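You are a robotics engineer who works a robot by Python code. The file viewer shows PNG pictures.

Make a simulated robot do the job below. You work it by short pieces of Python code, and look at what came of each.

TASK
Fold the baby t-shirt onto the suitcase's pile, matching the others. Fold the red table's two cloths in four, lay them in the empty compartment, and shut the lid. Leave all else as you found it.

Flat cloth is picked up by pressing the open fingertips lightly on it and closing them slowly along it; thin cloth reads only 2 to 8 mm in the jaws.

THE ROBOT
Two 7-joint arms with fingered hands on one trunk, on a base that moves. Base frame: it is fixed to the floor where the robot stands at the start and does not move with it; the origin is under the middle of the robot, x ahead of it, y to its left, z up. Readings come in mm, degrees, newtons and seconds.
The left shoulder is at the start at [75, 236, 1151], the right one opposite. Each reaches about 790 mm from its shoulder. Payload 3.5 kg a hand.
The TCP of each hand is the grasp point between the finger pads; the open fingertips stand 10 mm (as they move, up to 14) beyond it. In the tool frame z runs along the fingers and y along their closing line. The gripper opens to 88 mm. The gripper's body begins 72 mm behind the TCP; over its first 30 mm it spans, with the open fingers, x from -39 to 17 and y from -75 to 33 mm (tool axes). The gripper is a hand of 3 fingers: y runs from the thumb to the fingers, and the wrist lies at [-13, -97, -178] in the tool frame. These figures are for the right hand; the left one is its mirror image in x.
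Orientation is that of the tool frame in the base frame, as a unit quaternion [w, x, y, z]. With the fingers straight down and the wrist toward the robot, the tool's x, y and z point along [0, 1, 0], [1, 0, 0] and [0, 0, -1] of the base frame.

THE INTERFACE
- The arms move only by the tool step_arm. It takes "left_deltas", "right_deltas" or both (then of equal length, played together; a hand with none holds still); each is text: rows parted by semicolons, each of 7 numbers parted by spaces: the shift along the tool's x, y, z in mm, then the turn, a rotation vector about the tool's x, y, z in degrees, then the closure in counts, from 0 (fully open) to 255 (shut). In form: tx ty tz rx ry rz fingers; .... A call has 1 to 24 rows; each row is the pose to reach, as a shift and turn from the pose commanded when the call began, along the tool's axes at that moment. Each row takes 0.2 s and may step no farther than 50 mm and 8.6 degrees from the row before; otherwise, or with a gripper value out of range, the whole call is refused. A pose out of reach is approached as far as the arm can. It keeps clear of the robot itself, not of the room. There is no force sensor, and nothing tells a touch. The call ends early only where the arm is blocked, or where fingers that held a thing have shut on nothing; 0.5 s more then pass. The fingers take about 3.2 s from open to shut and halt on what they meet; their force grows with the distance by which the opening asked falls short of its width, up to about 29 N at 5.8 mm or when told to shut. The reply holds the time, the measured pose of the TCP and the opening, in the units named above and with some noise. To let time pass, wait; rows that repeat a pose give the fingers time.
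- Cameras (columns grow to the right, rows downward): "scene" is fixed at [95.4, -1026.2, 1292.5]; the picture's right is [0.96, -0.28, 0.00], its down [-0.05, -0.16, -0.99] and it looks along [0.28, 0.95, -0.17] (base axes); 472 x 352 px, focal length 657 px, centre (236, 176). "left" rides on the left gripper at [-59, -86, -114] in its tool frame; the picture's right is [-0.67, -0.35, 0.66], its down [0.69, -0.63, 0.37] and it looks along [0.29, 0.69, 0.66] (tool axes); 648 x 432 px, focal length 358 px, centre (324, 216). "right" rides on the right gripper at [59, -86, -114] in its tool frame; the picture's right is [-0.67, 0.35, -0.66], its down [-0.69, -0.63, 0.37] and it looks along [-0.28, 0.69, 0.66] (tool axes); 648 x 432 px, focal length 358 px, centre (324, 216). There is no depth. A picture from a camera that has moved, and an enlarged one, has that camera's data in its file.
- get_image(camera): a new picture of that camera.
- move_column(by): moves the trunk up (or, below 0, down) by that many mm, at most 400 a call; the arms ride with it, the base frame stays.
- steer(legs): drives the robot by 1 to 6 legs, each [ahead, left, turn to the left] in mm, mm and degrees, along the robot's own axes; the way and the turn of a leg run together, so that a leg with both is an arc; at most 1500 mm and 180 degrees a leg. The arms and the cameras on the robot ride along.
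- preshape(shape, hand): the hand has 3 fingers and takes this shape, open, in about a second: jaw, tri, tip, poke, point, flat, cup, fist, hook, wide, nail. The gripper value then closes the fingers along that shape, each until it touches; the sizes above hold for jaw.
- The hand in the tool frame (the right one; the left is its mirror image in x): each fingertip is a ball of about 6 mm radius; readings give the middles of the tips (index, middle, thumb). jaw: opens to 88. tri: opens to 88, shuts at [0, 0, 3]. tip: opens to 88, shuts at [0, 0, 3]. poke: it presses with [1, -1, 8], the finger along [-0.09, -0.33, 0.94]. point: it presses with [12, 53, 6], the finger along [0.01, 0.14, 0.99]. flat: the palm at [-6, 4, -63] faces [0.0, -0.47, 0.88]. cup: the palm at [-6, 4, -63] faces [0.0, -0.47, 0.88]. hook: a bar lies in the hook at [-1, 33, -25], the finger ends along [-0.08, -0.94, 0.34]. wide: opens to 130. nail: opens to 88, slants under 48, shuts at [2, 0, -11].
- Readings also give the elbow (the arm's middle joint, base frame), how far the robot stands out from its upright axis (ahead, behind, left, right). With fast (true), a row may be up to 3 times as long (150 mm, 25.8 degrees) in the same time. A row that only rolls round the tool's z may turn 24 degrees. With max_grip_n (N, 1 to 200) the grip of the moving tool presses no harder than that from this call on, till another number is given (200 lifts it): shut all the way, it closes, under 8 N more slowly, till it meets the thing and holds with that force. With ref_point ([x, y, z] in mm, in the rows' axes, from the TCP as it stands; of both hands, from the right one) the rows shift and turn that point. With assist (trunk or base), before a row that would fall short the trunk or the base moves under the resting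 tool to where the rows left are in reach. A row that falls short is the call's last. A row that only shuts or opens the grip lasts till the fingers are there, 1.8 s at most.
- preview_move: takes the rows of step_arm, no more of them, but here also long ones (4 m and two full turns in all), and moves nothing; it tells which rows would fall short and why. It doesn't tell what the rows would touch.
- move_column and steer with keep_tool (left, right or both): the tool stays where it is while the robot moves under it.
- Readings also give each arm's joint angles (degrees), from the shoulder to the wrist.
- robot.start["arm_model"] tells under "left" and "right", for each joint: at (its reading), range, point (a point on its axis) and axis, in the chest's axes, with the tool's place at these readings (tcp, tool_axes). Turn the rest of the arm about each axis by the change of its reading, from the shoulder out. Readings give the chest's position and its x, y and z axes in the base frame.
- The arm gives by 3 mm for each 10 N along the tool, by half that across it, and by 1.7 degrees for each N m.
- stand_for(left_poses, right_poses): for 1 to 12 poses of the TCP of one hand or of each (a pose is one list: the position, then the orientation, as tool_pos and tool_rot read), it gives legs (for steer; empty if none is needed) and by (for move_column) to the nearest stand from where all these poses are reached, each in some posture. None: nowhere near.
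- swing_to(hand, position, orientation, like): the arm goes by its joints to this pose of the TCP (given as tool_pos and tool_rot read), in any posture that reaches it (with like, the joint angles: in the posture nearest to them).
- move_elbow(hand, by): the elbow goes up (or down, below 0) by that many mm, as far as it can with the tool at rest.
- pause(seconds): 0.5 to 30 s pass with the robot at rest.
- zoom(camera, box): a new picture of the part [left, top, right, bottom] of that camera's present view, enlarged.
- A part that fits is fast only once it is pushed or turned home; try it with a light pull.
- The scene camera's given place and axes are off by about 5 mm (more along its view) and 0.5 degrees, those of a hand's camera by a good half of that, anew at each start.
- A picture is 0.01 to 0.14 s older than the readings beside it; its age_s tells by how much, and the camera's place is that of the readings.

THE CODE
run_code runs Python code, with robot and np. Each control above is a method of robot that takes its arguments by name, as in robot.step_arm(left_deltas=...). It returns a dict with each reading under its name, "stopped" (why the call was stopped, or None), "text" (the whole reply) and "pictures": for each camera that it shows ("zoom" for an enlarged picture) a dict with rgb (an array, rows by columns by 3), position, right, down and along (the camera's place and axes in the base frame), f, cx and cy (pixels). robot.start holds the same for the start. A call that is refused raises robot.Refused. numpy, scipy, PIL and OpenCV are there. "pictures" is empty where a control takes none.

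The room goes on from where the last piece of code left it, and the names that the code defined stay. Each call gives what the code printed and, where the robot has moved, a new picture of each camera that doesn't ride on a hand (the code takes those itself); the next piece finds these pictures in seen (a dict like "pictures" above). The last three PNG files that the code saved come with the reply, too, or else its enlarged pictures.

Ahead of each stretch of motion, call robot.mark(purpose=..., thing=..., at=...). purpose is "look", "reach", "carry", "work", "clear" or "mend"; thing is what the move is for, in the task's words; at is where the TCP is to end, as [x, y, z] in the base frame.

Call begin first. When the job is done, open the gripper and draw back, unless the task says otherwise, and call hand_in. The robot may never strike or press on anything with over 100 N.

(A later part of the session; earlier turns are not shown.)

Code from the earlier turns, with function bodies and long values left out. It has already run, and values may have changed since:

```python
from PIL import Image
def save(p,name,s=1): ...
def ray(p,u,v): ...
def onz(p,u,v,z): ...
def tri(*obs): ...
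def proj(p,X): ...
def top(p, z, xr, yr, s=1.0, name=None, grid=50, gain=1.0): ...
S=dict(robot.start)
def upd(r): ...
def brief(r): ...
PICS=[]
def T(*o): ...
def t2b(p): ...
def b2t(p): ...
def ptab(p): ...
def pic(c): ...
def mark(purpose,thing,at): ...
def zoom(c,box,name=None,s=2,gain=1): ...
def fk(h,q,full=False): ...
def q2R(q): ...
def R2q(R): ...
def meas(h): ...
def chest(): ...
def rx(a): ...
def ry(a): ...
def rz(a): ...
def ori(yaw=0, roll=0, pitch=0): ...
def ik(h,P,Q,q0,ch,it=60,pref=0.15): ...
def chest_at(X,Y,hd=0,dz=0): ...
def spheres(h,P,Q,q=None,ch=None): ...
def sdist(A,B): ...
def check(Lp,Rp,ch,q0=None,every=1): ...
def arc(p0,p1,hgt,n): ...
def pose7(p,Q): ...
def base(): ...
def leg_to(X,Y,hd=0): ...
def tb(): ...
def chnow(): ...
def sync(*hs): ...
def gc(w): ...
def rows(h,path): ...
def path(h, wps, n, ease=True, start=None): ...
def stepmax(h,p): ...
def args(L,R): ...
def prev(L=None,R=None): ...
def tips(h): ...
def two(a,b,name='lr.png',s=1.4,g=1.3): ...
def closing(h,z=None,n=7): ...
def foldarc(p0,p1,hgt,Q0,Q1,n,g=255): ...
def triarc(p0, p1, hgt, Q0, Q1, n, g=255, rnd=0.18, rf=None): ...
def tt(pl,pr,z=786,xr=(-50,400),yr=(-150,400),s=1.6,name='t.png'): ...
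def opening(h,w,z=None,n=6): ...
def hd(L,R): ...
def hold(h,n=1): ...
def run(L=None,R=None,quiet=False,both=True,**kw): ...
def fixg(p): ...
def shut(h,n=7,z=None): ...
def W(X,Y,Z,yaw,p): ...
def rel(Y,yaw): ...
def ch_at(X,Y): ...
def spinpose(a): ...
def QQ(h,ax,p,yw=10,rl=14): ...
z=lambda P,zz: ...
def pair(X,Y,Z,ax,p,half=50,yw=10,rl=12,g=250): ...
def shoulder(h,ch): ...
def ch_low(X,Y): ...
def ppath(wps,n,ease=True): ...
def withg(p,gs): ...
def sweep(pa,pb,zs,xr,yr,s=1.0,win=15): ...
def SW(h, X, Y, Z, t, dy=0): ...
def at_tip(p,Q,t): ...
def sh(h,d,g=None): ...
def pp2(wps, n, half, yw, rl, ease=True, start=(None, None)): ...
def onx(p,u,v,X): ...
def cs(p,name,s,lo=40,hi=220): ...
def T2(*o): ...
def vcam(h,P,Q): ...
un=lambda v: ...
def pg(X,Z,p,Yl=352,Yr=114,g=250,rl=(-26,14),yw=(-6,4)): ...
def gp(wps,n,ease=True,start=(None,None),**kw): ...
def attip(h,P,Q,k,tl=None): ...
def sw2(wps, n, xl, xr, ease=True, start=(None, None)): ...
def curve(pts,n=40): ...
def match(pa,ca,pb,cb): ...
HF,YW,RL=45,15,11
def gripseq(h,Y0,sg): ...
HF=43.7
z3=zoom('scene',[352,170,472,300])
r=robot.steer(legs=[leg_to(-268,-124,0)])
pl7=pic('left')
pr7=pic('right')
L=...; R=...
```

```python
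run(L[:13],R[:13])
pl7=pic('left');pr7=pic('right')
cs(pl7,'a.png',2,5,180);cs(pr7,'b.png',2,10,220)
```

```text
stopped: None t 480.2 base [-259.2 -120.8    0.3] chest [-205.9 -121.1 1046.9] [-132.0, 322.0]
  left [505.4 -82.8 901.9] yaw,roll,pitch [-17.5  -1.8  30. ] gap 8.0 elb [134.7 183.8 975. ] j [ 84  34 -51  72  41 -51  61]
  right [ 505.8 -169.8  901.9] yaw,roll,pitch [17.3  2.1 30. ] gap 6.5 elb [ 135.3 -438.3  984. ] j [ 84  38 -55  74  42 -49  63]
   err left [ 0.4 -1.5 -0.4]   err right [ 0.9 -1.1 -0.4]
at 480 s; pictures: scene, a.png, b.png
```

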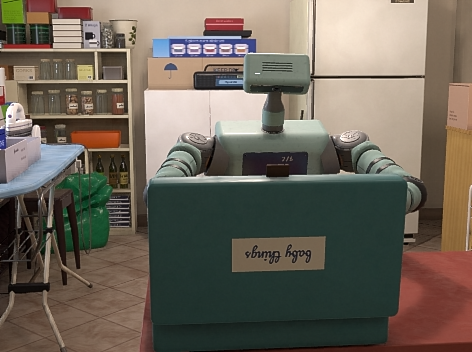

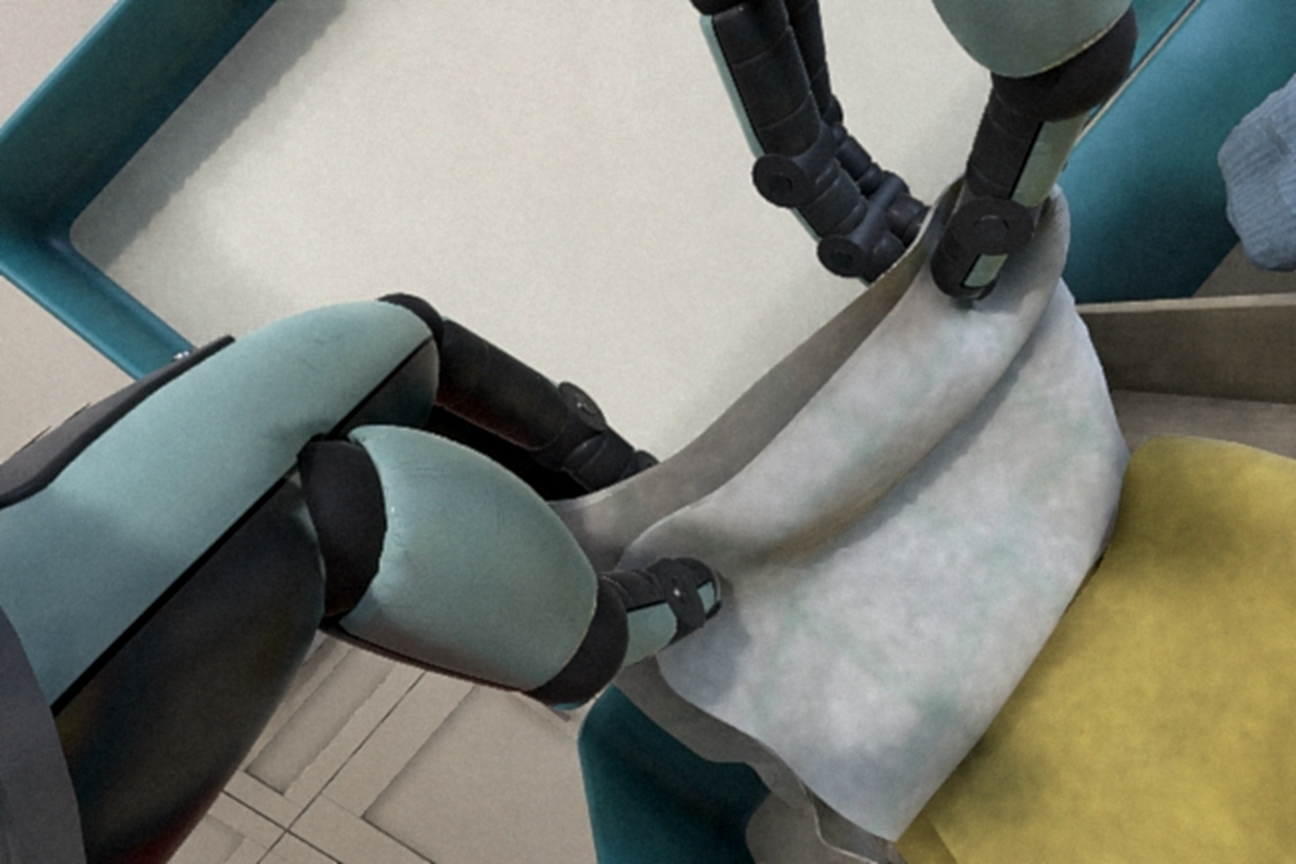

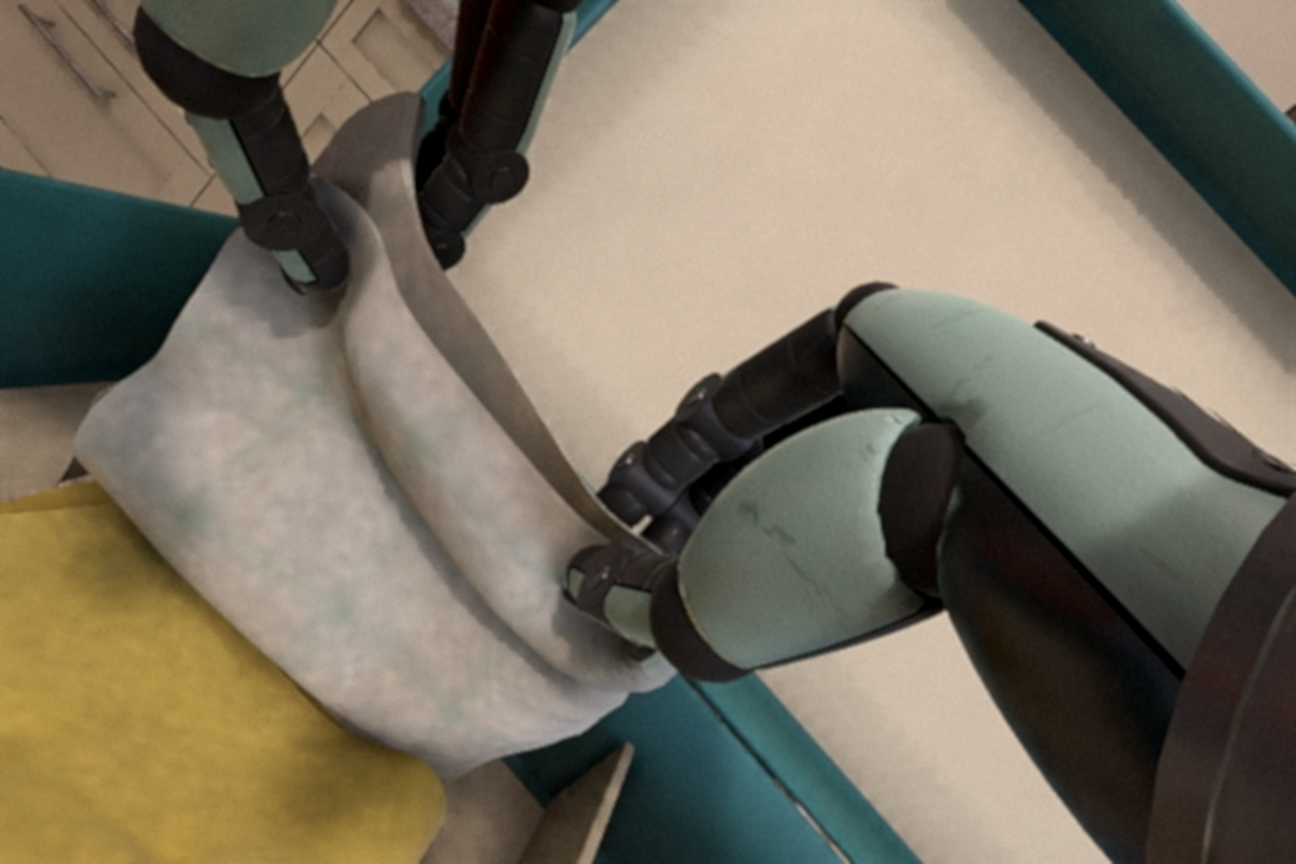

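```python
run(L[13:],R[13:])
pl7=pic('left');pr7=pic('right')
cs(pl7,'a.png',2,5,180);cs(pr7,'b.png',2,10,220)
print(tips('left'),tips('right'))
```

```text
stopped: None t 482.4 base [-259.2 -120.8    0.3] chest [-206.  -121.2 1046.9] [-132.0, 322.0]
  left [432.6 -82.6 832.8] yaw,roll,pitch [-15.3  -7.4  11.8] gap 8.0 elb [124.8 203.3 962. ] j [ 80  37 -54  81  60 -66  67]
  right [ 433.  -169.5  832.5] yaw,roll,pitch [15.1  8.  11.6] gap 6.1 elb [ 125.8 -457.5  970. ] j [ 80  41 -56  83  61 -64  68]
   err left [ 0.6 -1.3 -0.2]   err right [ 1.  -0.8 -0.5]
[[438.8 -90.1 832.9]
 [442.6 -75.6 830.9]
 [427.5 -82.8 831.3]] [[ 440.2 -162.1  832.9]
 [ 442.7 -175.9  830.6]
 [ 429.6 -169.9  830.8]]
at 482 s; pictures: scene, a.png, b.png
```

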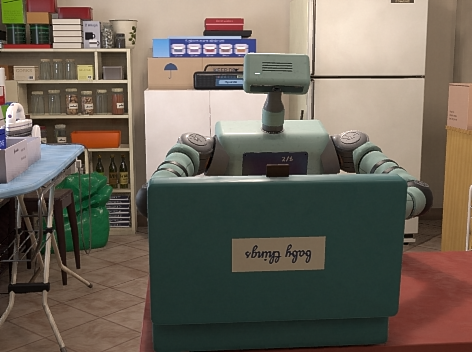

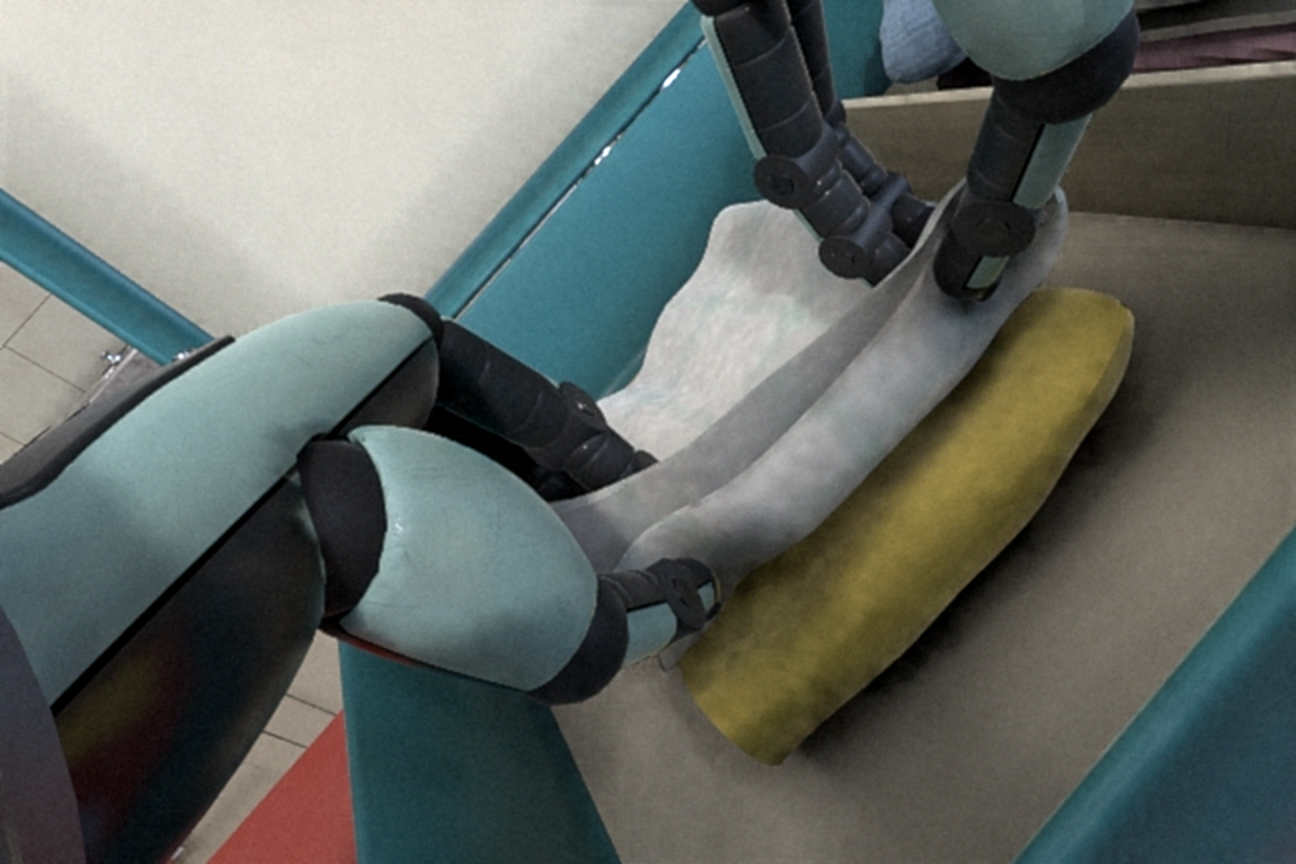

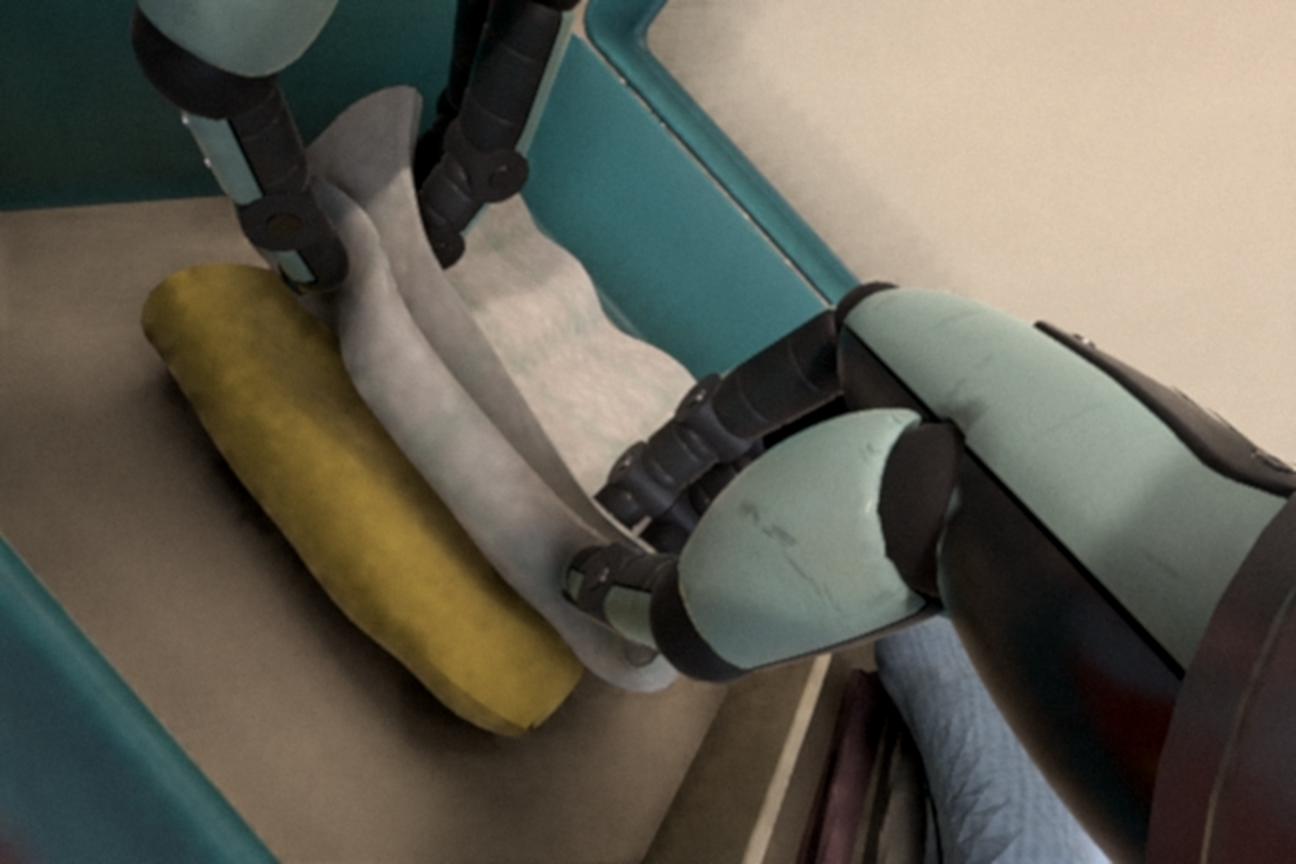

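```python
mark('clear','grey cloth',(408,-81,850))
L,R=pp2([(423,-125,833,0,8,gc(26),1),(409,-125,835,0,4,gc(50),1.2),(402,-125,850,0,4,gc(54),0.9)],11,HF,YW,RL,ease=False)
print(hd(L,R))
run(L,R)
pl7=pic('left');pr7=pic('right')
cs(pl7,'a.png',2,5,180);cs(pr7,'b.png',2,10,220)
print(tips('left'),tips('right'))
tt(pl7,pr7,820,(330,600),(-240,0),3)
```

```text
14
stopped: None t 485.0 base [-259.2 -120.8    0.3] chest [-206.2 -121.1 1046.9] [-132.0, 322.0]
  left [402.5 -82.  849.3] yaw,roll,pitch [-14.8  -9.6   3.8] gap 55.5 elb [127.6 209.9 978. ] j [ 82  39 -53  85  73 -76  70]
  right [ 402.5 -170.2  849.6] yaw,roll,pitch [15.1 10.1  3.8] gap 53.6 elb [ 127.1 -464.3  988. ] j [ 83  43 -56  86  74 -73  70]
   err left [ 0.5 -0.7 -0.7]   err right [ 0.5 -1.5 -0.4]
[[433.2 -96.  848.1]
 [436.  -80.7 845.3]
 [370.8 -73.  844.2]] [[ 433.3 -155.9  850. ]
 [ 437.  -169.4  847.4]
 [ 371.4 -178.2  844.5]]
at 485 s; pictures: scene, a.png, b.png, t.png
```

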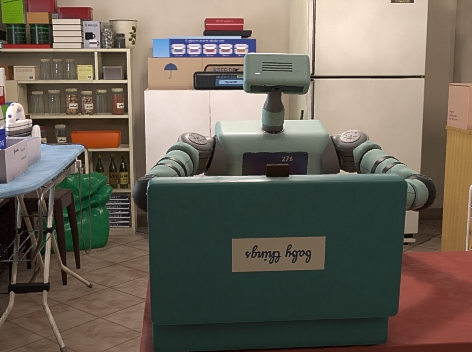

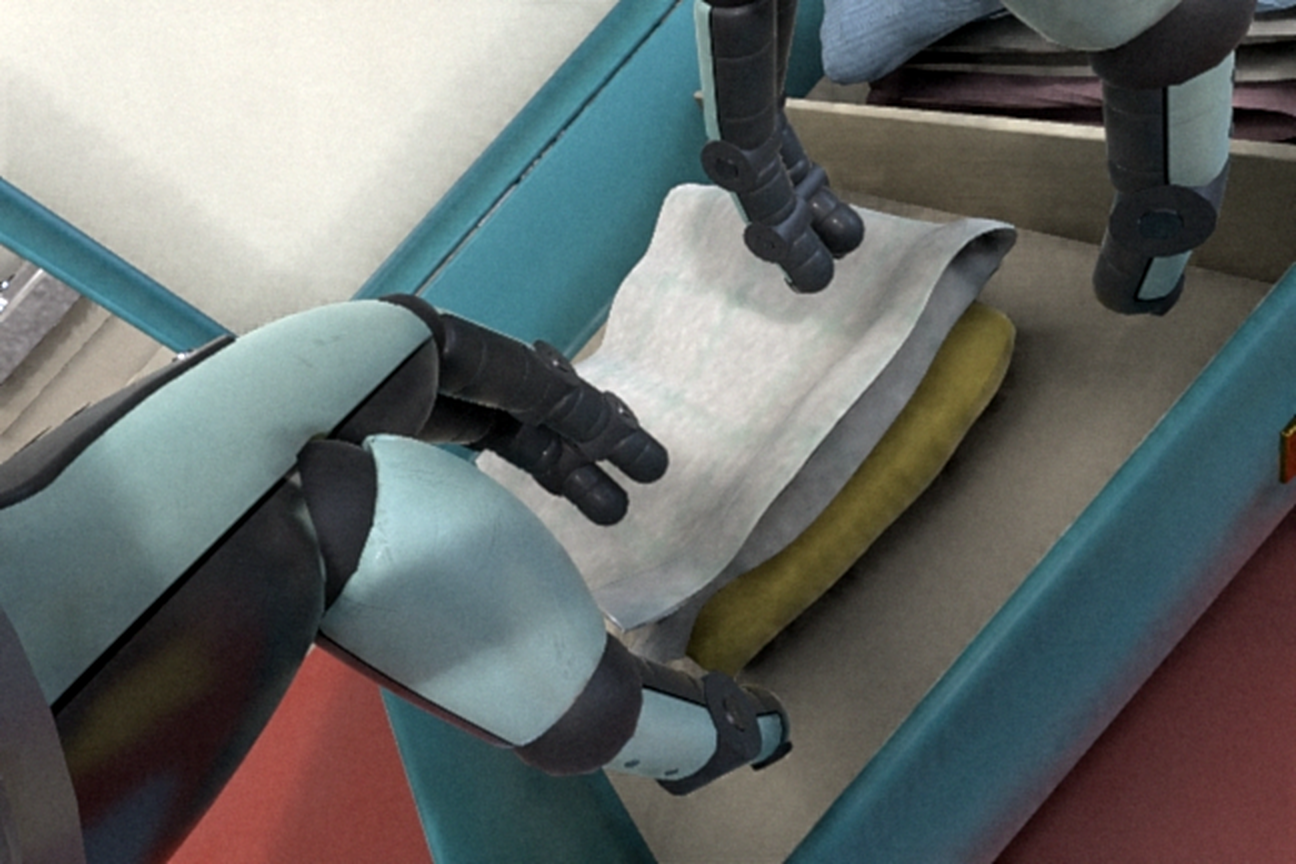

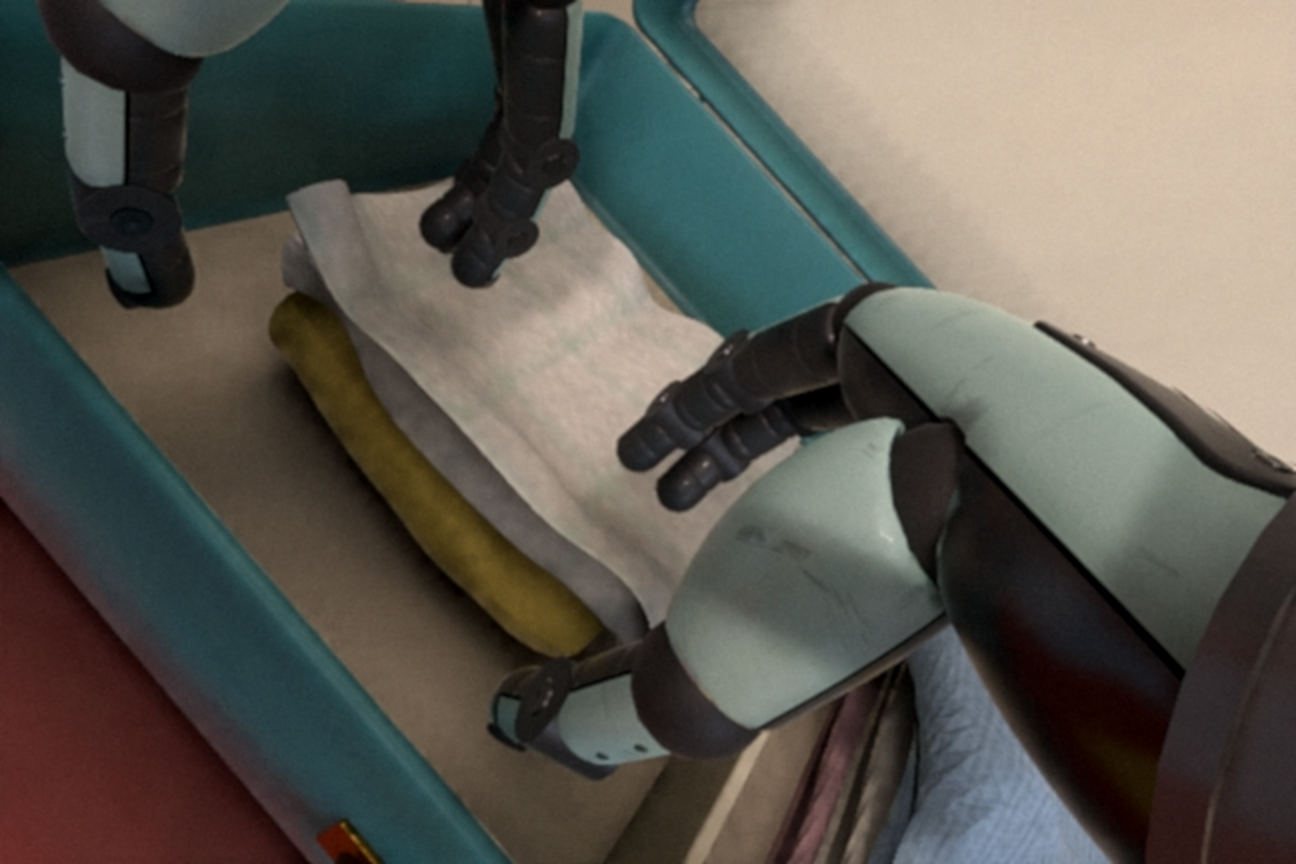

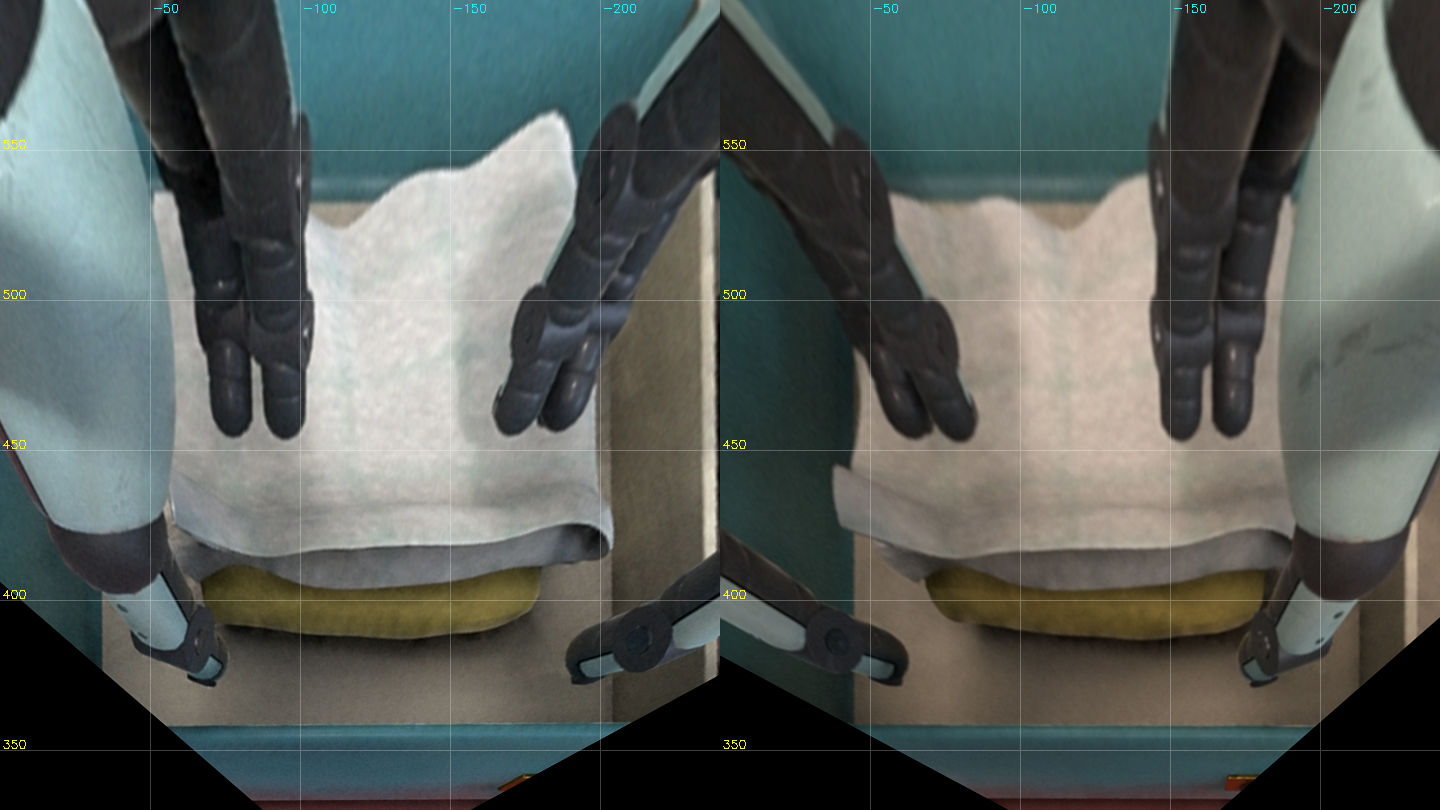

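```python
print({k:v for k,v in S.items() if k not in('text','pictures') and 'finger' not in k})
zs=zoom('scene',[250,150,310,195]); cs(zs,'a.png',2,0,255)
print(zs['position'])
for i in range(len(PICS)-60,len(PICS)):
    p=PICS[i]; P=np.array([685,-228,1110.]); uv=proj(p,P); dep=(P-p['position'])@p['along']
    if dep>0 and 0<uv[0]<648 and 0<uv[1]<432: print(i,p['position'],uv,round(dep))
```

```text
{'stopped': None, 't': 485.0, 'left_tool_pos': [652.4, 211.3, 849.3], 'left_tool_rot': [0.014, 0.97, -0.224, -0.089], 'left_shape': 'jaw', 'left_joint angles': [82.5, 39.3, -53.2, 84.7, 72.7, -75.7, 70.0], 'left_elbow': [991.0, 426.0, 978.0], 'right_tool_pos': [565.8, 227.9, 849.6], 'right_tool_rot': [0.03, 0.995, 0.039, 0.089], 'right_shape': 'jaw', 'right_joint angles': [83.2, 43.1, -55.8, 86.3, 74.4, -72.6, 69.9], 'right_elbow': [329.0, 554.0, 988.0], 'trunk travel left (down, up)': [-132.0, 322.0], 'robot x, y, heading': [739.4, 868.4, -100.6], 'stands out': [730.0, 240.0, 400.0, 420.0], 'chest position': [729.1, 816.4, 1046.9], 'chest axes': [[-0.177, -0.9452, -0.2742], [0.9829, -0.184, 0.0], [-0.0505, -0.2695, 0.9617]], 'arm_model': {'left': {'at': [79.28, 65.05, -30.89, 107.36, 112.49, -125.2, 94.15], 'range': [[-66.0, 170.0], [-23.0, 147.0], [-147.0, 147.0], [2.0, 144.0], [-164.0, 164.0], [-164.0, 164.0], [-172.0, 172.0]], 'point': [[36.3, 173.0, 0.8], [55.8, 235.6, 16.4], [115.3, 303.0, 25.6], [269.6, 444.0, 65.5], [320.8, 390.7, 126.7], [381.2, 244.1, 239.1], [420.5, 244.0, 200.5]], 'axis': [[0.0009, -0.9553, -0.2955], [0.1831, -0.2903, 0.9392], [-0.6589, -0.7453, -0.1019], [0.5321, -0.366, -0.7635], [-0.311, 0.7543, -0.5782], [-0.9619, 0.0624, -0.2663], [-0.7138, 0.0013, 0.7003]], 'slides': [False, False, False, False, False, False, False], 'tcp': [503.4, 231.1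, 77.6], 'tool_axes': [[0.0002, 1.0, -0.0016], [0.9889, 0.0, 0.1486], [0.1486, -0.0016, -0.9889]]}, 'right': {'at': [147.7, 83.78, -111.63, 110.52, -104.44, 82.44, -150.73], 'range': [[-66.0, 170.0], [-23.0, 147.0], [-147.0, 147.0], [2.0, 144.0], [-164.0, 164.0], [-164.0, 164.0], [-172.0, 172.0]], 'point': [[36.3, -173.0, 0.8], [46.8, -229.5, 36.0], [65.8, -299.7, 89.5], [132.3, -449.0, 225.8], [204.7, -396.4, 260.6], [329.8, -251.0, 291.9], [369.2, -251.0, 253.6]], 'axis': [[-0.0009, -0.9553, 0.2955], [0.8469, -0.1579, -0.5078], [0.2105, -0.7774, 0.5927], [-0.6072, 0.3712, 0.7025], [0.6438, 0.748, 0.1612], [0.0627, 0.7553, -0.6524], [0.7164, 0.0001, -0.6977]], 'slides': [False, False, False, False, False, False, False], 'tcp': [452.6, -238.3, 130.9], 'tool_axes': [[-0.0003, 1.0, -0.0001], [0.9883, 0.0003, 0.1523], [0.1523, -0.0001, -0.9883]]}}, 'cut short': 'leg 2', "left joints allow a turn about the tool's z of": [80.0, -100.0], "right joints allow a turn about the tool's z of": [100.0, -90.0], 'stopped in row 15 (right hand)': 'the held thing left the tool; the commanded pose is now the measured one', 'stopped in row 6 (left hand)': 'the held thing left the tool; the commanded pose is now the measured one'}
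[1723.  -394.9 1292.5]
169 [ 147.1  124.7 1210.1] [604.2 252.6] 511
177 [ 199.8  137.5 1166.6] [597.3 269.2] 481
202 [226.8 461.8 852.8] [174.6 142.3] 786
204 [226.6 456.6 893.9] [83.3 85.5] 676
216 [ 268.3  -88.1 1081.2] [293.2  27.6] 389
217 [ 268.2 -149.1 1080.4] [495.1 181.1] 382
219 [ 362.5 -157.4  959.2] [606.7 100.5] 276
at 485 s; pictures: a.png
```

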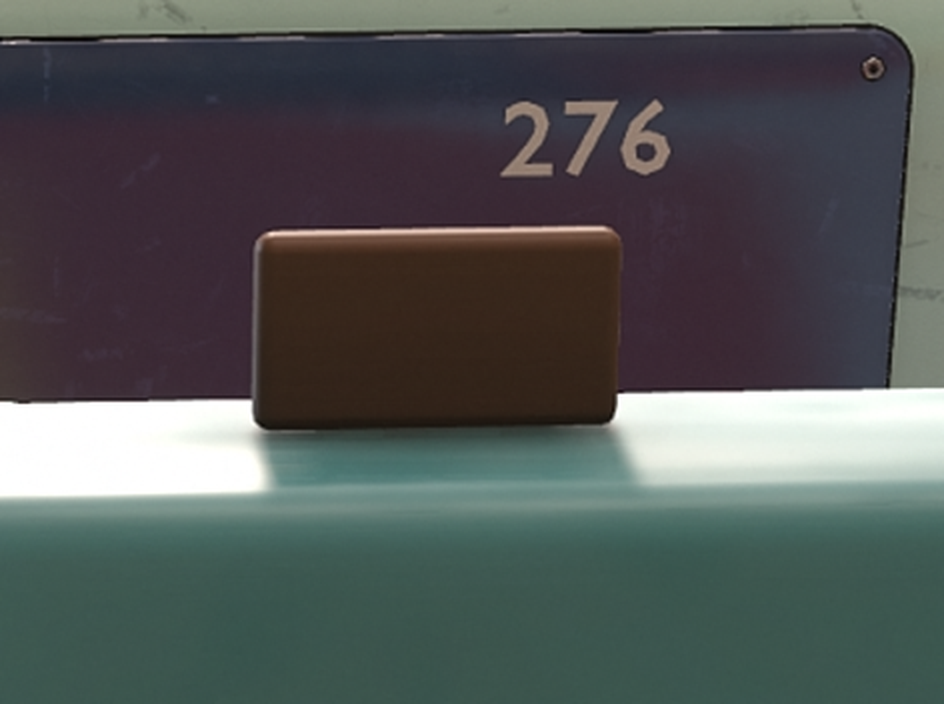

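```python
def crop(p,box,s):
    im=Image.fromarray(np.clip(p['rgb']*1.3,0,255).astype(np.uint8)).crop(box); return np.array(im.resize((im.width*s,im.height*s),Image.LANCZOS))
Image.fromarray(np.hstack([crop(PICS[216],(240,0,340,100),6),crop(PICS[204],(40,30,140,130),6)])).save('a.png')
save(PICS[204],'b.png',2); save(PICS[169],'c.png',2)
```

```text
at 485 s; pictures: a.png, b.png, c.png
```

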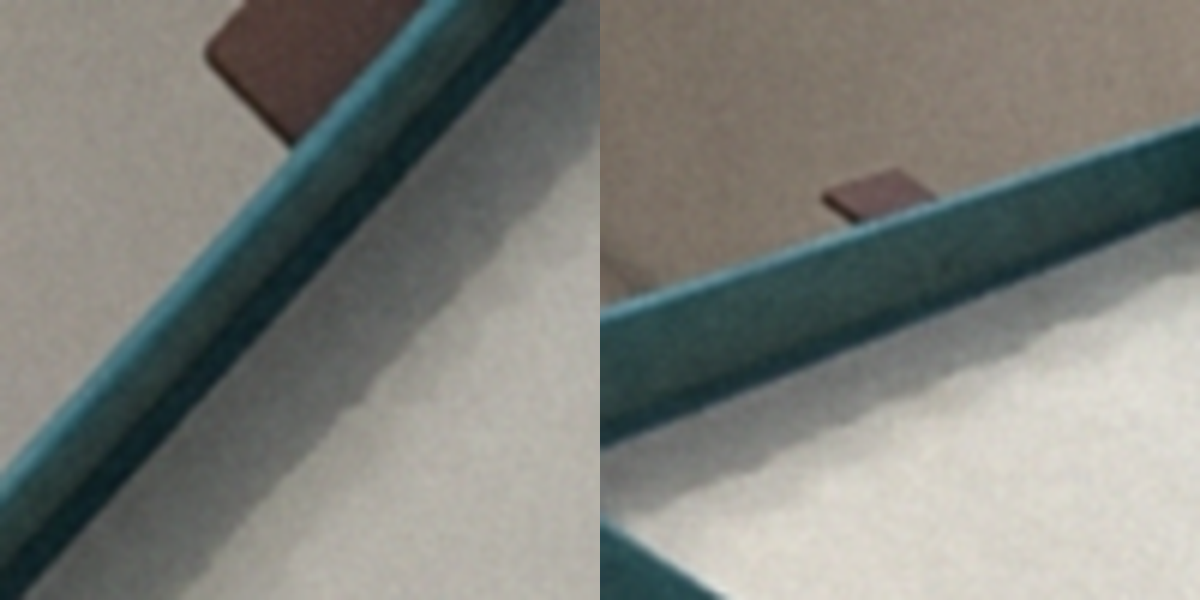

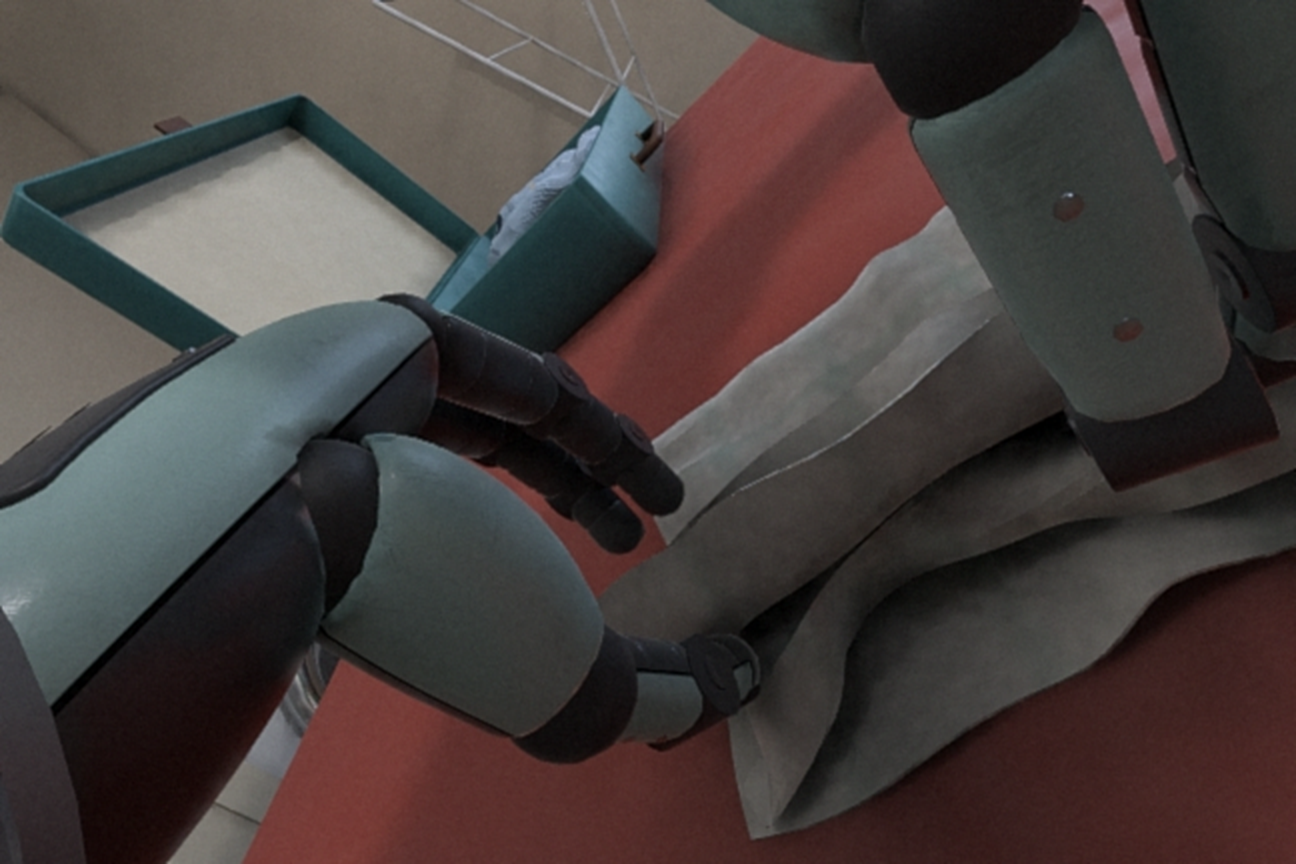

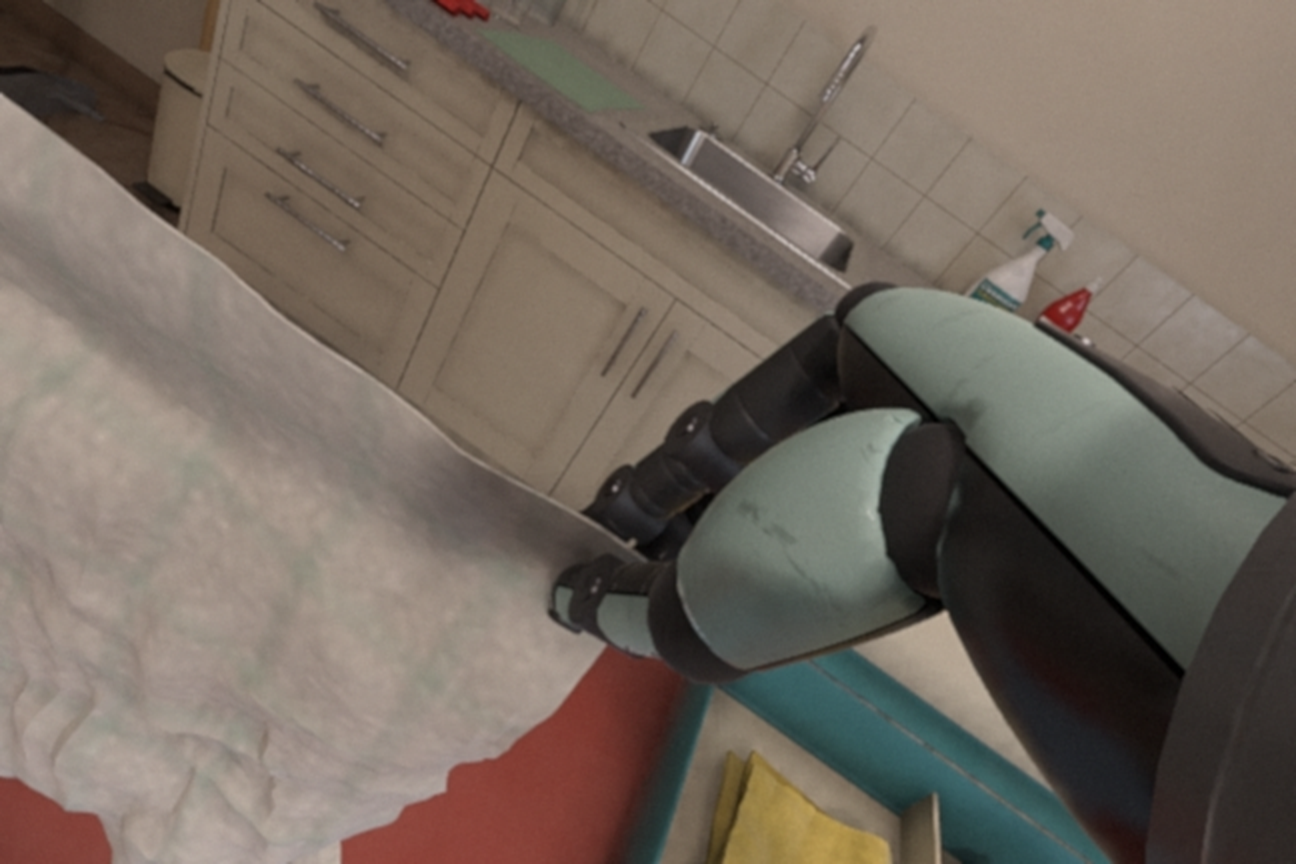

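```python
pA,pB=PICS[216],PICS[204]
ds=np.array([6.1,2.6])*944/60
tabL=T2((pA,240+206/6,53/6,1),(pB,40+222/6,30+196/6,1))
T2((pA,240+206/6,53/6,1),(zs,622-ds[0],228-ds[1],2))
T2((pB,40+297/6,30+169/6,1),(zs,254-ds[0],233-ds[1],2))
# lid rim's top-left corner (outer)
T2((PICS[217],690,35,2),(pB,17,184,2))
# inner lining's top-left corner
T2((PICS[217],700,88,2),(pB,60,218,2))
# hinge points on Y planes
def onY(p,u,v,Y):
    o,d=ray(p,u/2,v/2); return o+d*(Y-o[1])/d[1]
for uv in [(3,235),(17,184),(190,345),(237,335)]: print(uv,onY(pB,*uv,-11))
print('far right corner',onY(pB,300,96,-447))
print('hinge',onz(pr7,700/2,98/2,857),onz(pr7,868/2,280/2,857),onz(pl7,520/2,180/2,857),onz(pl7,425/2,285/2,857))
```

```text
[ 645.3 -213.1 1131.2] [0.3, 0.3]
[ 621.6 -205.3 1127.3] [0.4, 0.4]
[ 642.6 -248.6 1130.6] [0.6, 0.6]
[ 621.3  -11.6 1106. ] [1.1, 1.1]
[ 637.7  -28.2 1089.2] [4.2, 4.2]
(3, 235) [ 663.9  -11.  1100.8]
(17, 184) [ 620.9  -11.  1106.9]
(190, 345) [647.  -11.  971.7]
(237, 335) [613.2 -11.  951.5]
far right corner [ 633.  -447.  1108.3]
hinge [594.  -60.1 857. ] [ 594.9 -162.3  857. ] [ 595.  -146.2  857. ] [595.1 -88.  857. ]
at 485 s; pictures: none, as the robot has not moved
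```

```python
print(robot.start['stands out'],robot.start['left_tool_pos'],robot.start['left_elbow'],robot.start['chest position'])
cand=[]
for i,p in enumerate(PICS):
    if p['rgb'].shape[1]!=648: continue
    P=np.array([[20,-100,300.],[20,-430,300],[20,430,300]]); uv=proj(p,P); dep=(P-p['position'])@p['along']
    ok=(dep>0)&(uv[:,0]>0)&(uv[:,0]<648)&(uv[:,1]>0)&(uv[:,1]<432)
    if ok.any() and p['position'][0]<-60: cand.append(i); print(i,p['position'],ok)
if cand:
    ims=[PICS[i]['rgb'] for i in (cand+cand*6)[:6]]
    Image.fromarray(np.vstack([np.hstack(ims[:3]),np.hstack(ims[3:6])])).save('a.png')
Image.fromarray(robot.start['pictures']['scene']['rgb']).resize((944,704)).save('b.png')
```

```text
[600.0, 260.0, 520.0, 520.0] [530.4, 231.1, 1142.2] [294.0, 444.0, 1168.0] [17.5, -0.0, 1143.0]
2 [-123.2  -42.4 1257.5] [ True False False]
3 [-169.3 -393.5 1316.1] [False  True False]
40 [-92.  249.4 876.7] [ True  True False]
121 [ -65.7 -267.3  964.6] [ True False False]
126 [ -93.6 -190.7  959.5] [False  True False]
127 [ -97.4 -259.1  958.8] [ True False False]
at 485 s; pictures: a.png, b.png
```

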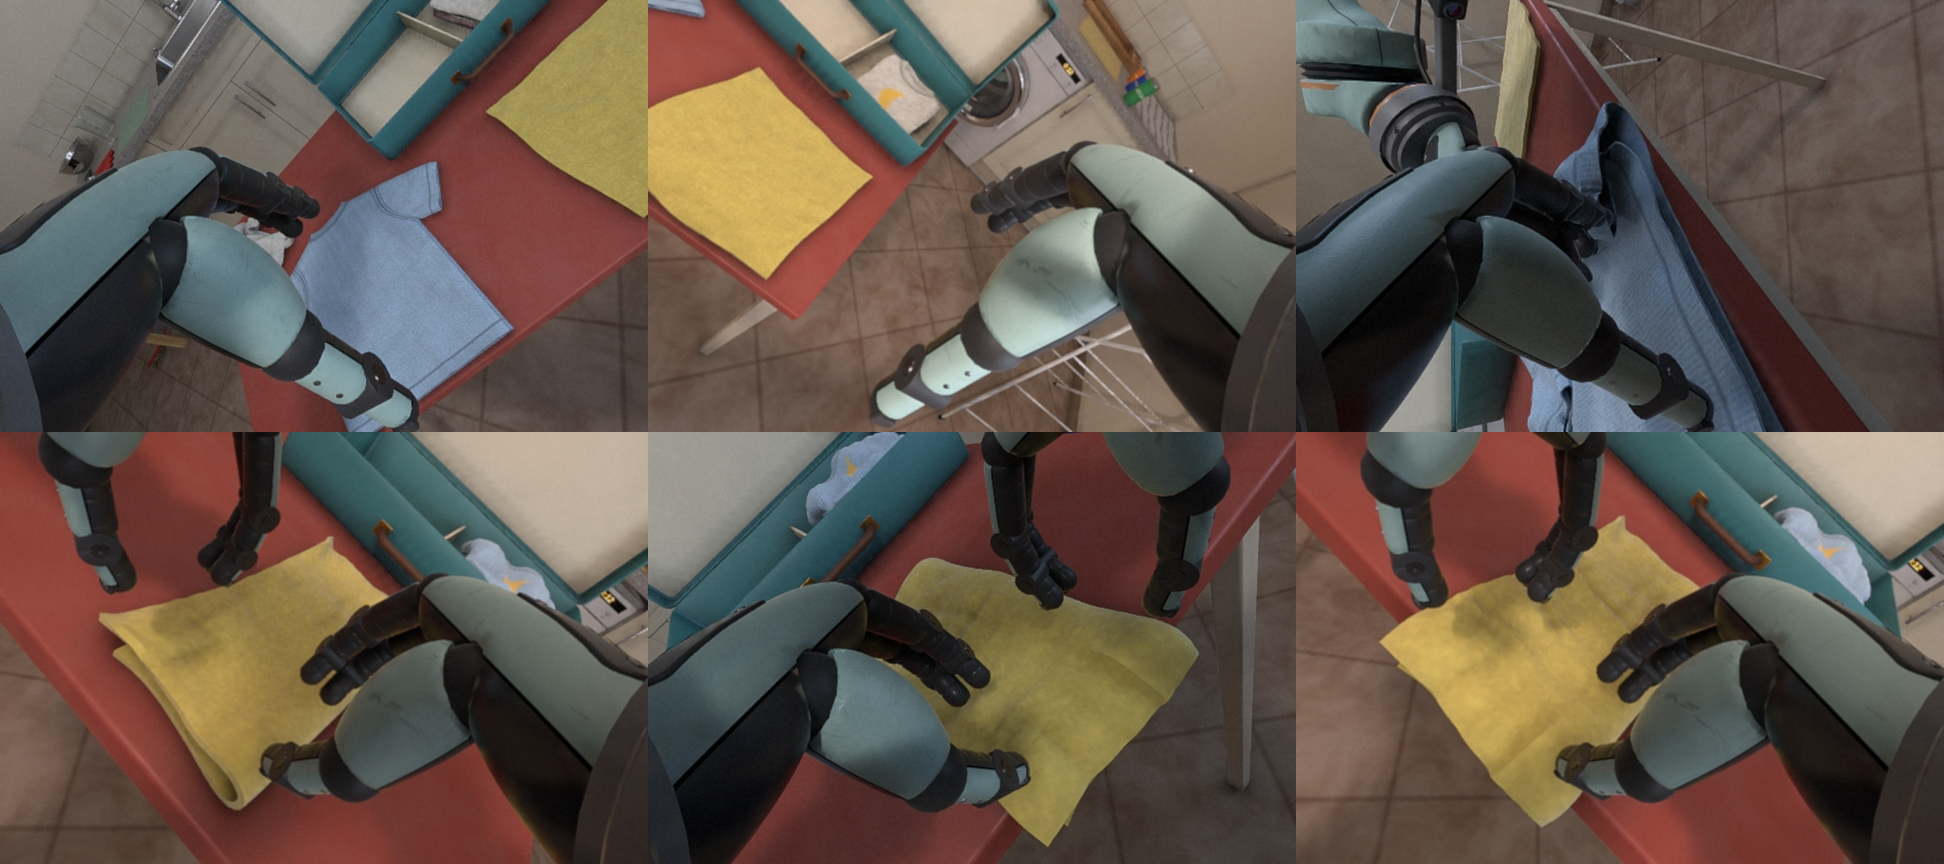

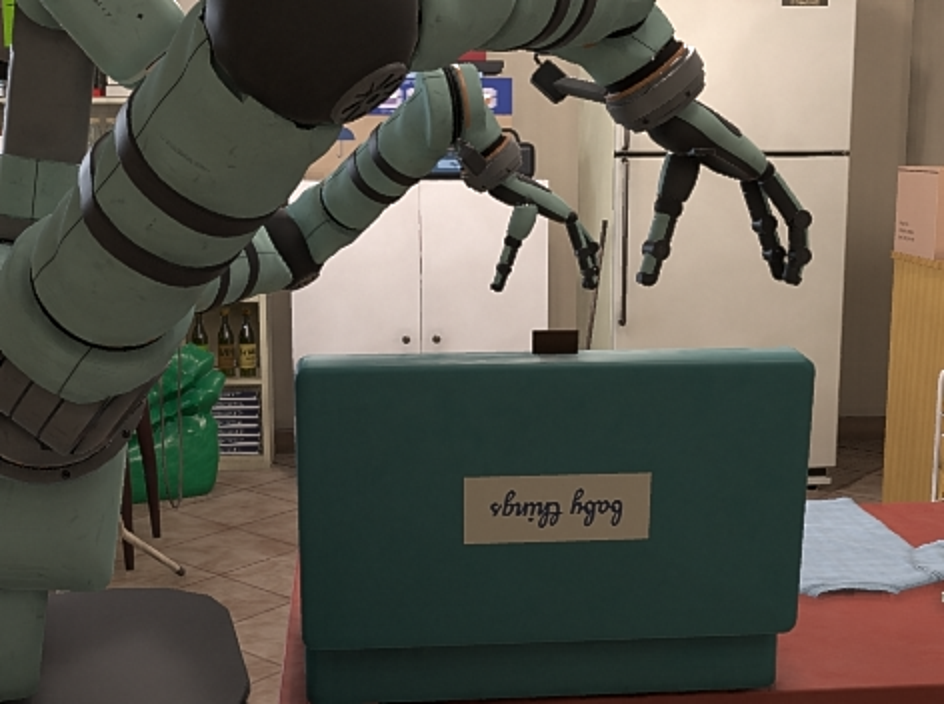

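```python
dz=np.array([6.1,2.6])*704/130
for zz in (740,760,780,800):
    print(zz,[ (onz(z3,(u-dz[0])/2,(v-dz[1])/2,zz)-[-327.5,212.5,0])[:2] for u,v in [(590,238),(698,338),(660,368),(580,372)]])
p0=robot.start['pictures']['scene']
for zz in (830,850,870):
    out=[]
    for u,v in [(50,590),(190,590),(215,598),(232,625),(247,675),(245,700)]:
        d=np.array(p0['along'])+np.array(p0['right'])*((u/2-6.1-236)/657)+np.array(p0['down'])*((v/2-2.6-176)/657); o=np.array(p0['position']); out.append((o+d*(zz-o[2])/d[2])[:2])
    print(zz,out)
HX,HZ=599.,857.
def lidpt(th,u,w,Y=-230.):
    t=np.radians(th); return np.array([HX-u*np.cos(t)+w*np.sin(t),Y,HZ+u*np.sin(t)+w*np.cos(t)])
def ch_at(X,Y,h):
    c,C=chnow(); bx,by,h0=base(); Rz=rz(h-h0); return np.array([X,Y,0])+Rz@(c-np.array([bx,by,0])),Rz@C
for X,Y,h in [(-300,-205,58),(-300,-160,48)]:
    print(X,Y,h)
    Rp=[(np.array([450,-225,1100.]),ori(0,0,30))]+[(lidpt(th,269,18),ori(0,0,p_)) for th,p_ in [(96,26),(80,24),(60,32),(40,46),(20,58),(0,66)]]
    check(None,Rp,ch_at(X,Y,h))
```

```text
740 [array([-316.8,  253.2]), array([-36.2, 223.5]), array([ 32.1, 173.5]), array([ 36.4, 122.2])]
760 [array([-231.1,  222.1]), array([ 39.4, 193.4]), array([105.1, 145.2]), array([109.3,  95.8])]
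780 [array([-145.4,  190.9]), array([114.9, 163.3]), array([178.2, 116.9]), array([182.3,  69.4])]
800 [array([-59.7, 159.8]), array([190.4, 133.2]), array([251.3,  88.7]), array([255.2,  43. ])]
830 [array([ 34.1, 337.3]), array([172. , 296.5]), array([194.5, 265.3]), array([203.4, 185.6]), array([203.8,  63.1]), array([196.4,  12.2])]
850 [array([ 36.8, 278.3]), array([168.7, 239.3]), array([190.2, 209.4]), array([198.7, 133.2]), array([199.1,  16. ]), array([192.1, -32.7])]
870 [array([ 39.4, 219.4]), array([165.4, 182.1]), array([185.9, 153.6]), array([194. ,  80.8]), array([194.4, -31.1]), array([187.7, -77.6])]
-300 -205 58
0 r e0 q[101 140 -74 118  77 -81  91] mg7 el[ 119 -470 1146] | 
1 r e0 q[101 107 -73  51  83 -62  49] mg40 el[ 227 -338 1142] | 
2 r e0 q[ 99 121 -71  78  85 -73  66] mg26 el[ 190 -400 1149] | 
3 r e0 q[100 138 -77 112  72 -74  89] mg9 el[ 127 -463 1147] | 
4 r e30 q[100 147 -92 140  41 -80 120] mg0 el[  91 -489 1138] | 
5 r e76 q[ 101  145 -125  144    9 -107  152] mg0 el[  99 -490 1121] | 
6 r e269 q[ 125  139 -147  144   -1 -144  172] mg0 el[ 141 -471 1066] | 
-300 -160 48
0 r e0 q[ 89 132 -64 115  77 -74  92] mg15 el[ 104 -464 1167] | 
1 r e0 q[ 96  94 -57  46  79 -65  45] mg44 el[ 228 -324 1129] | 
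2 r e0 q[ 90 110 -57  75  84 -74  64] mg37 el[ 188 -394 1144] | 
3 r e0 q[ 88 129 -66 110  72 -68  90] mg18 el[ 115 -457 1166] | 
4 r e0 q[ 94 139 -85 138  40 -77 123] mg6 el[  71 -488 1155] | 
5 r e58 q[  98  134 -120  144   10 -106  154] mg0 el[  98 -483 1130] | 
6 r e164 q[  55  107 -102  142   38 -164  172] mg0 el[ 195 -406 1096] |
at 485 s; pictures: none, as the robot has not moved
```

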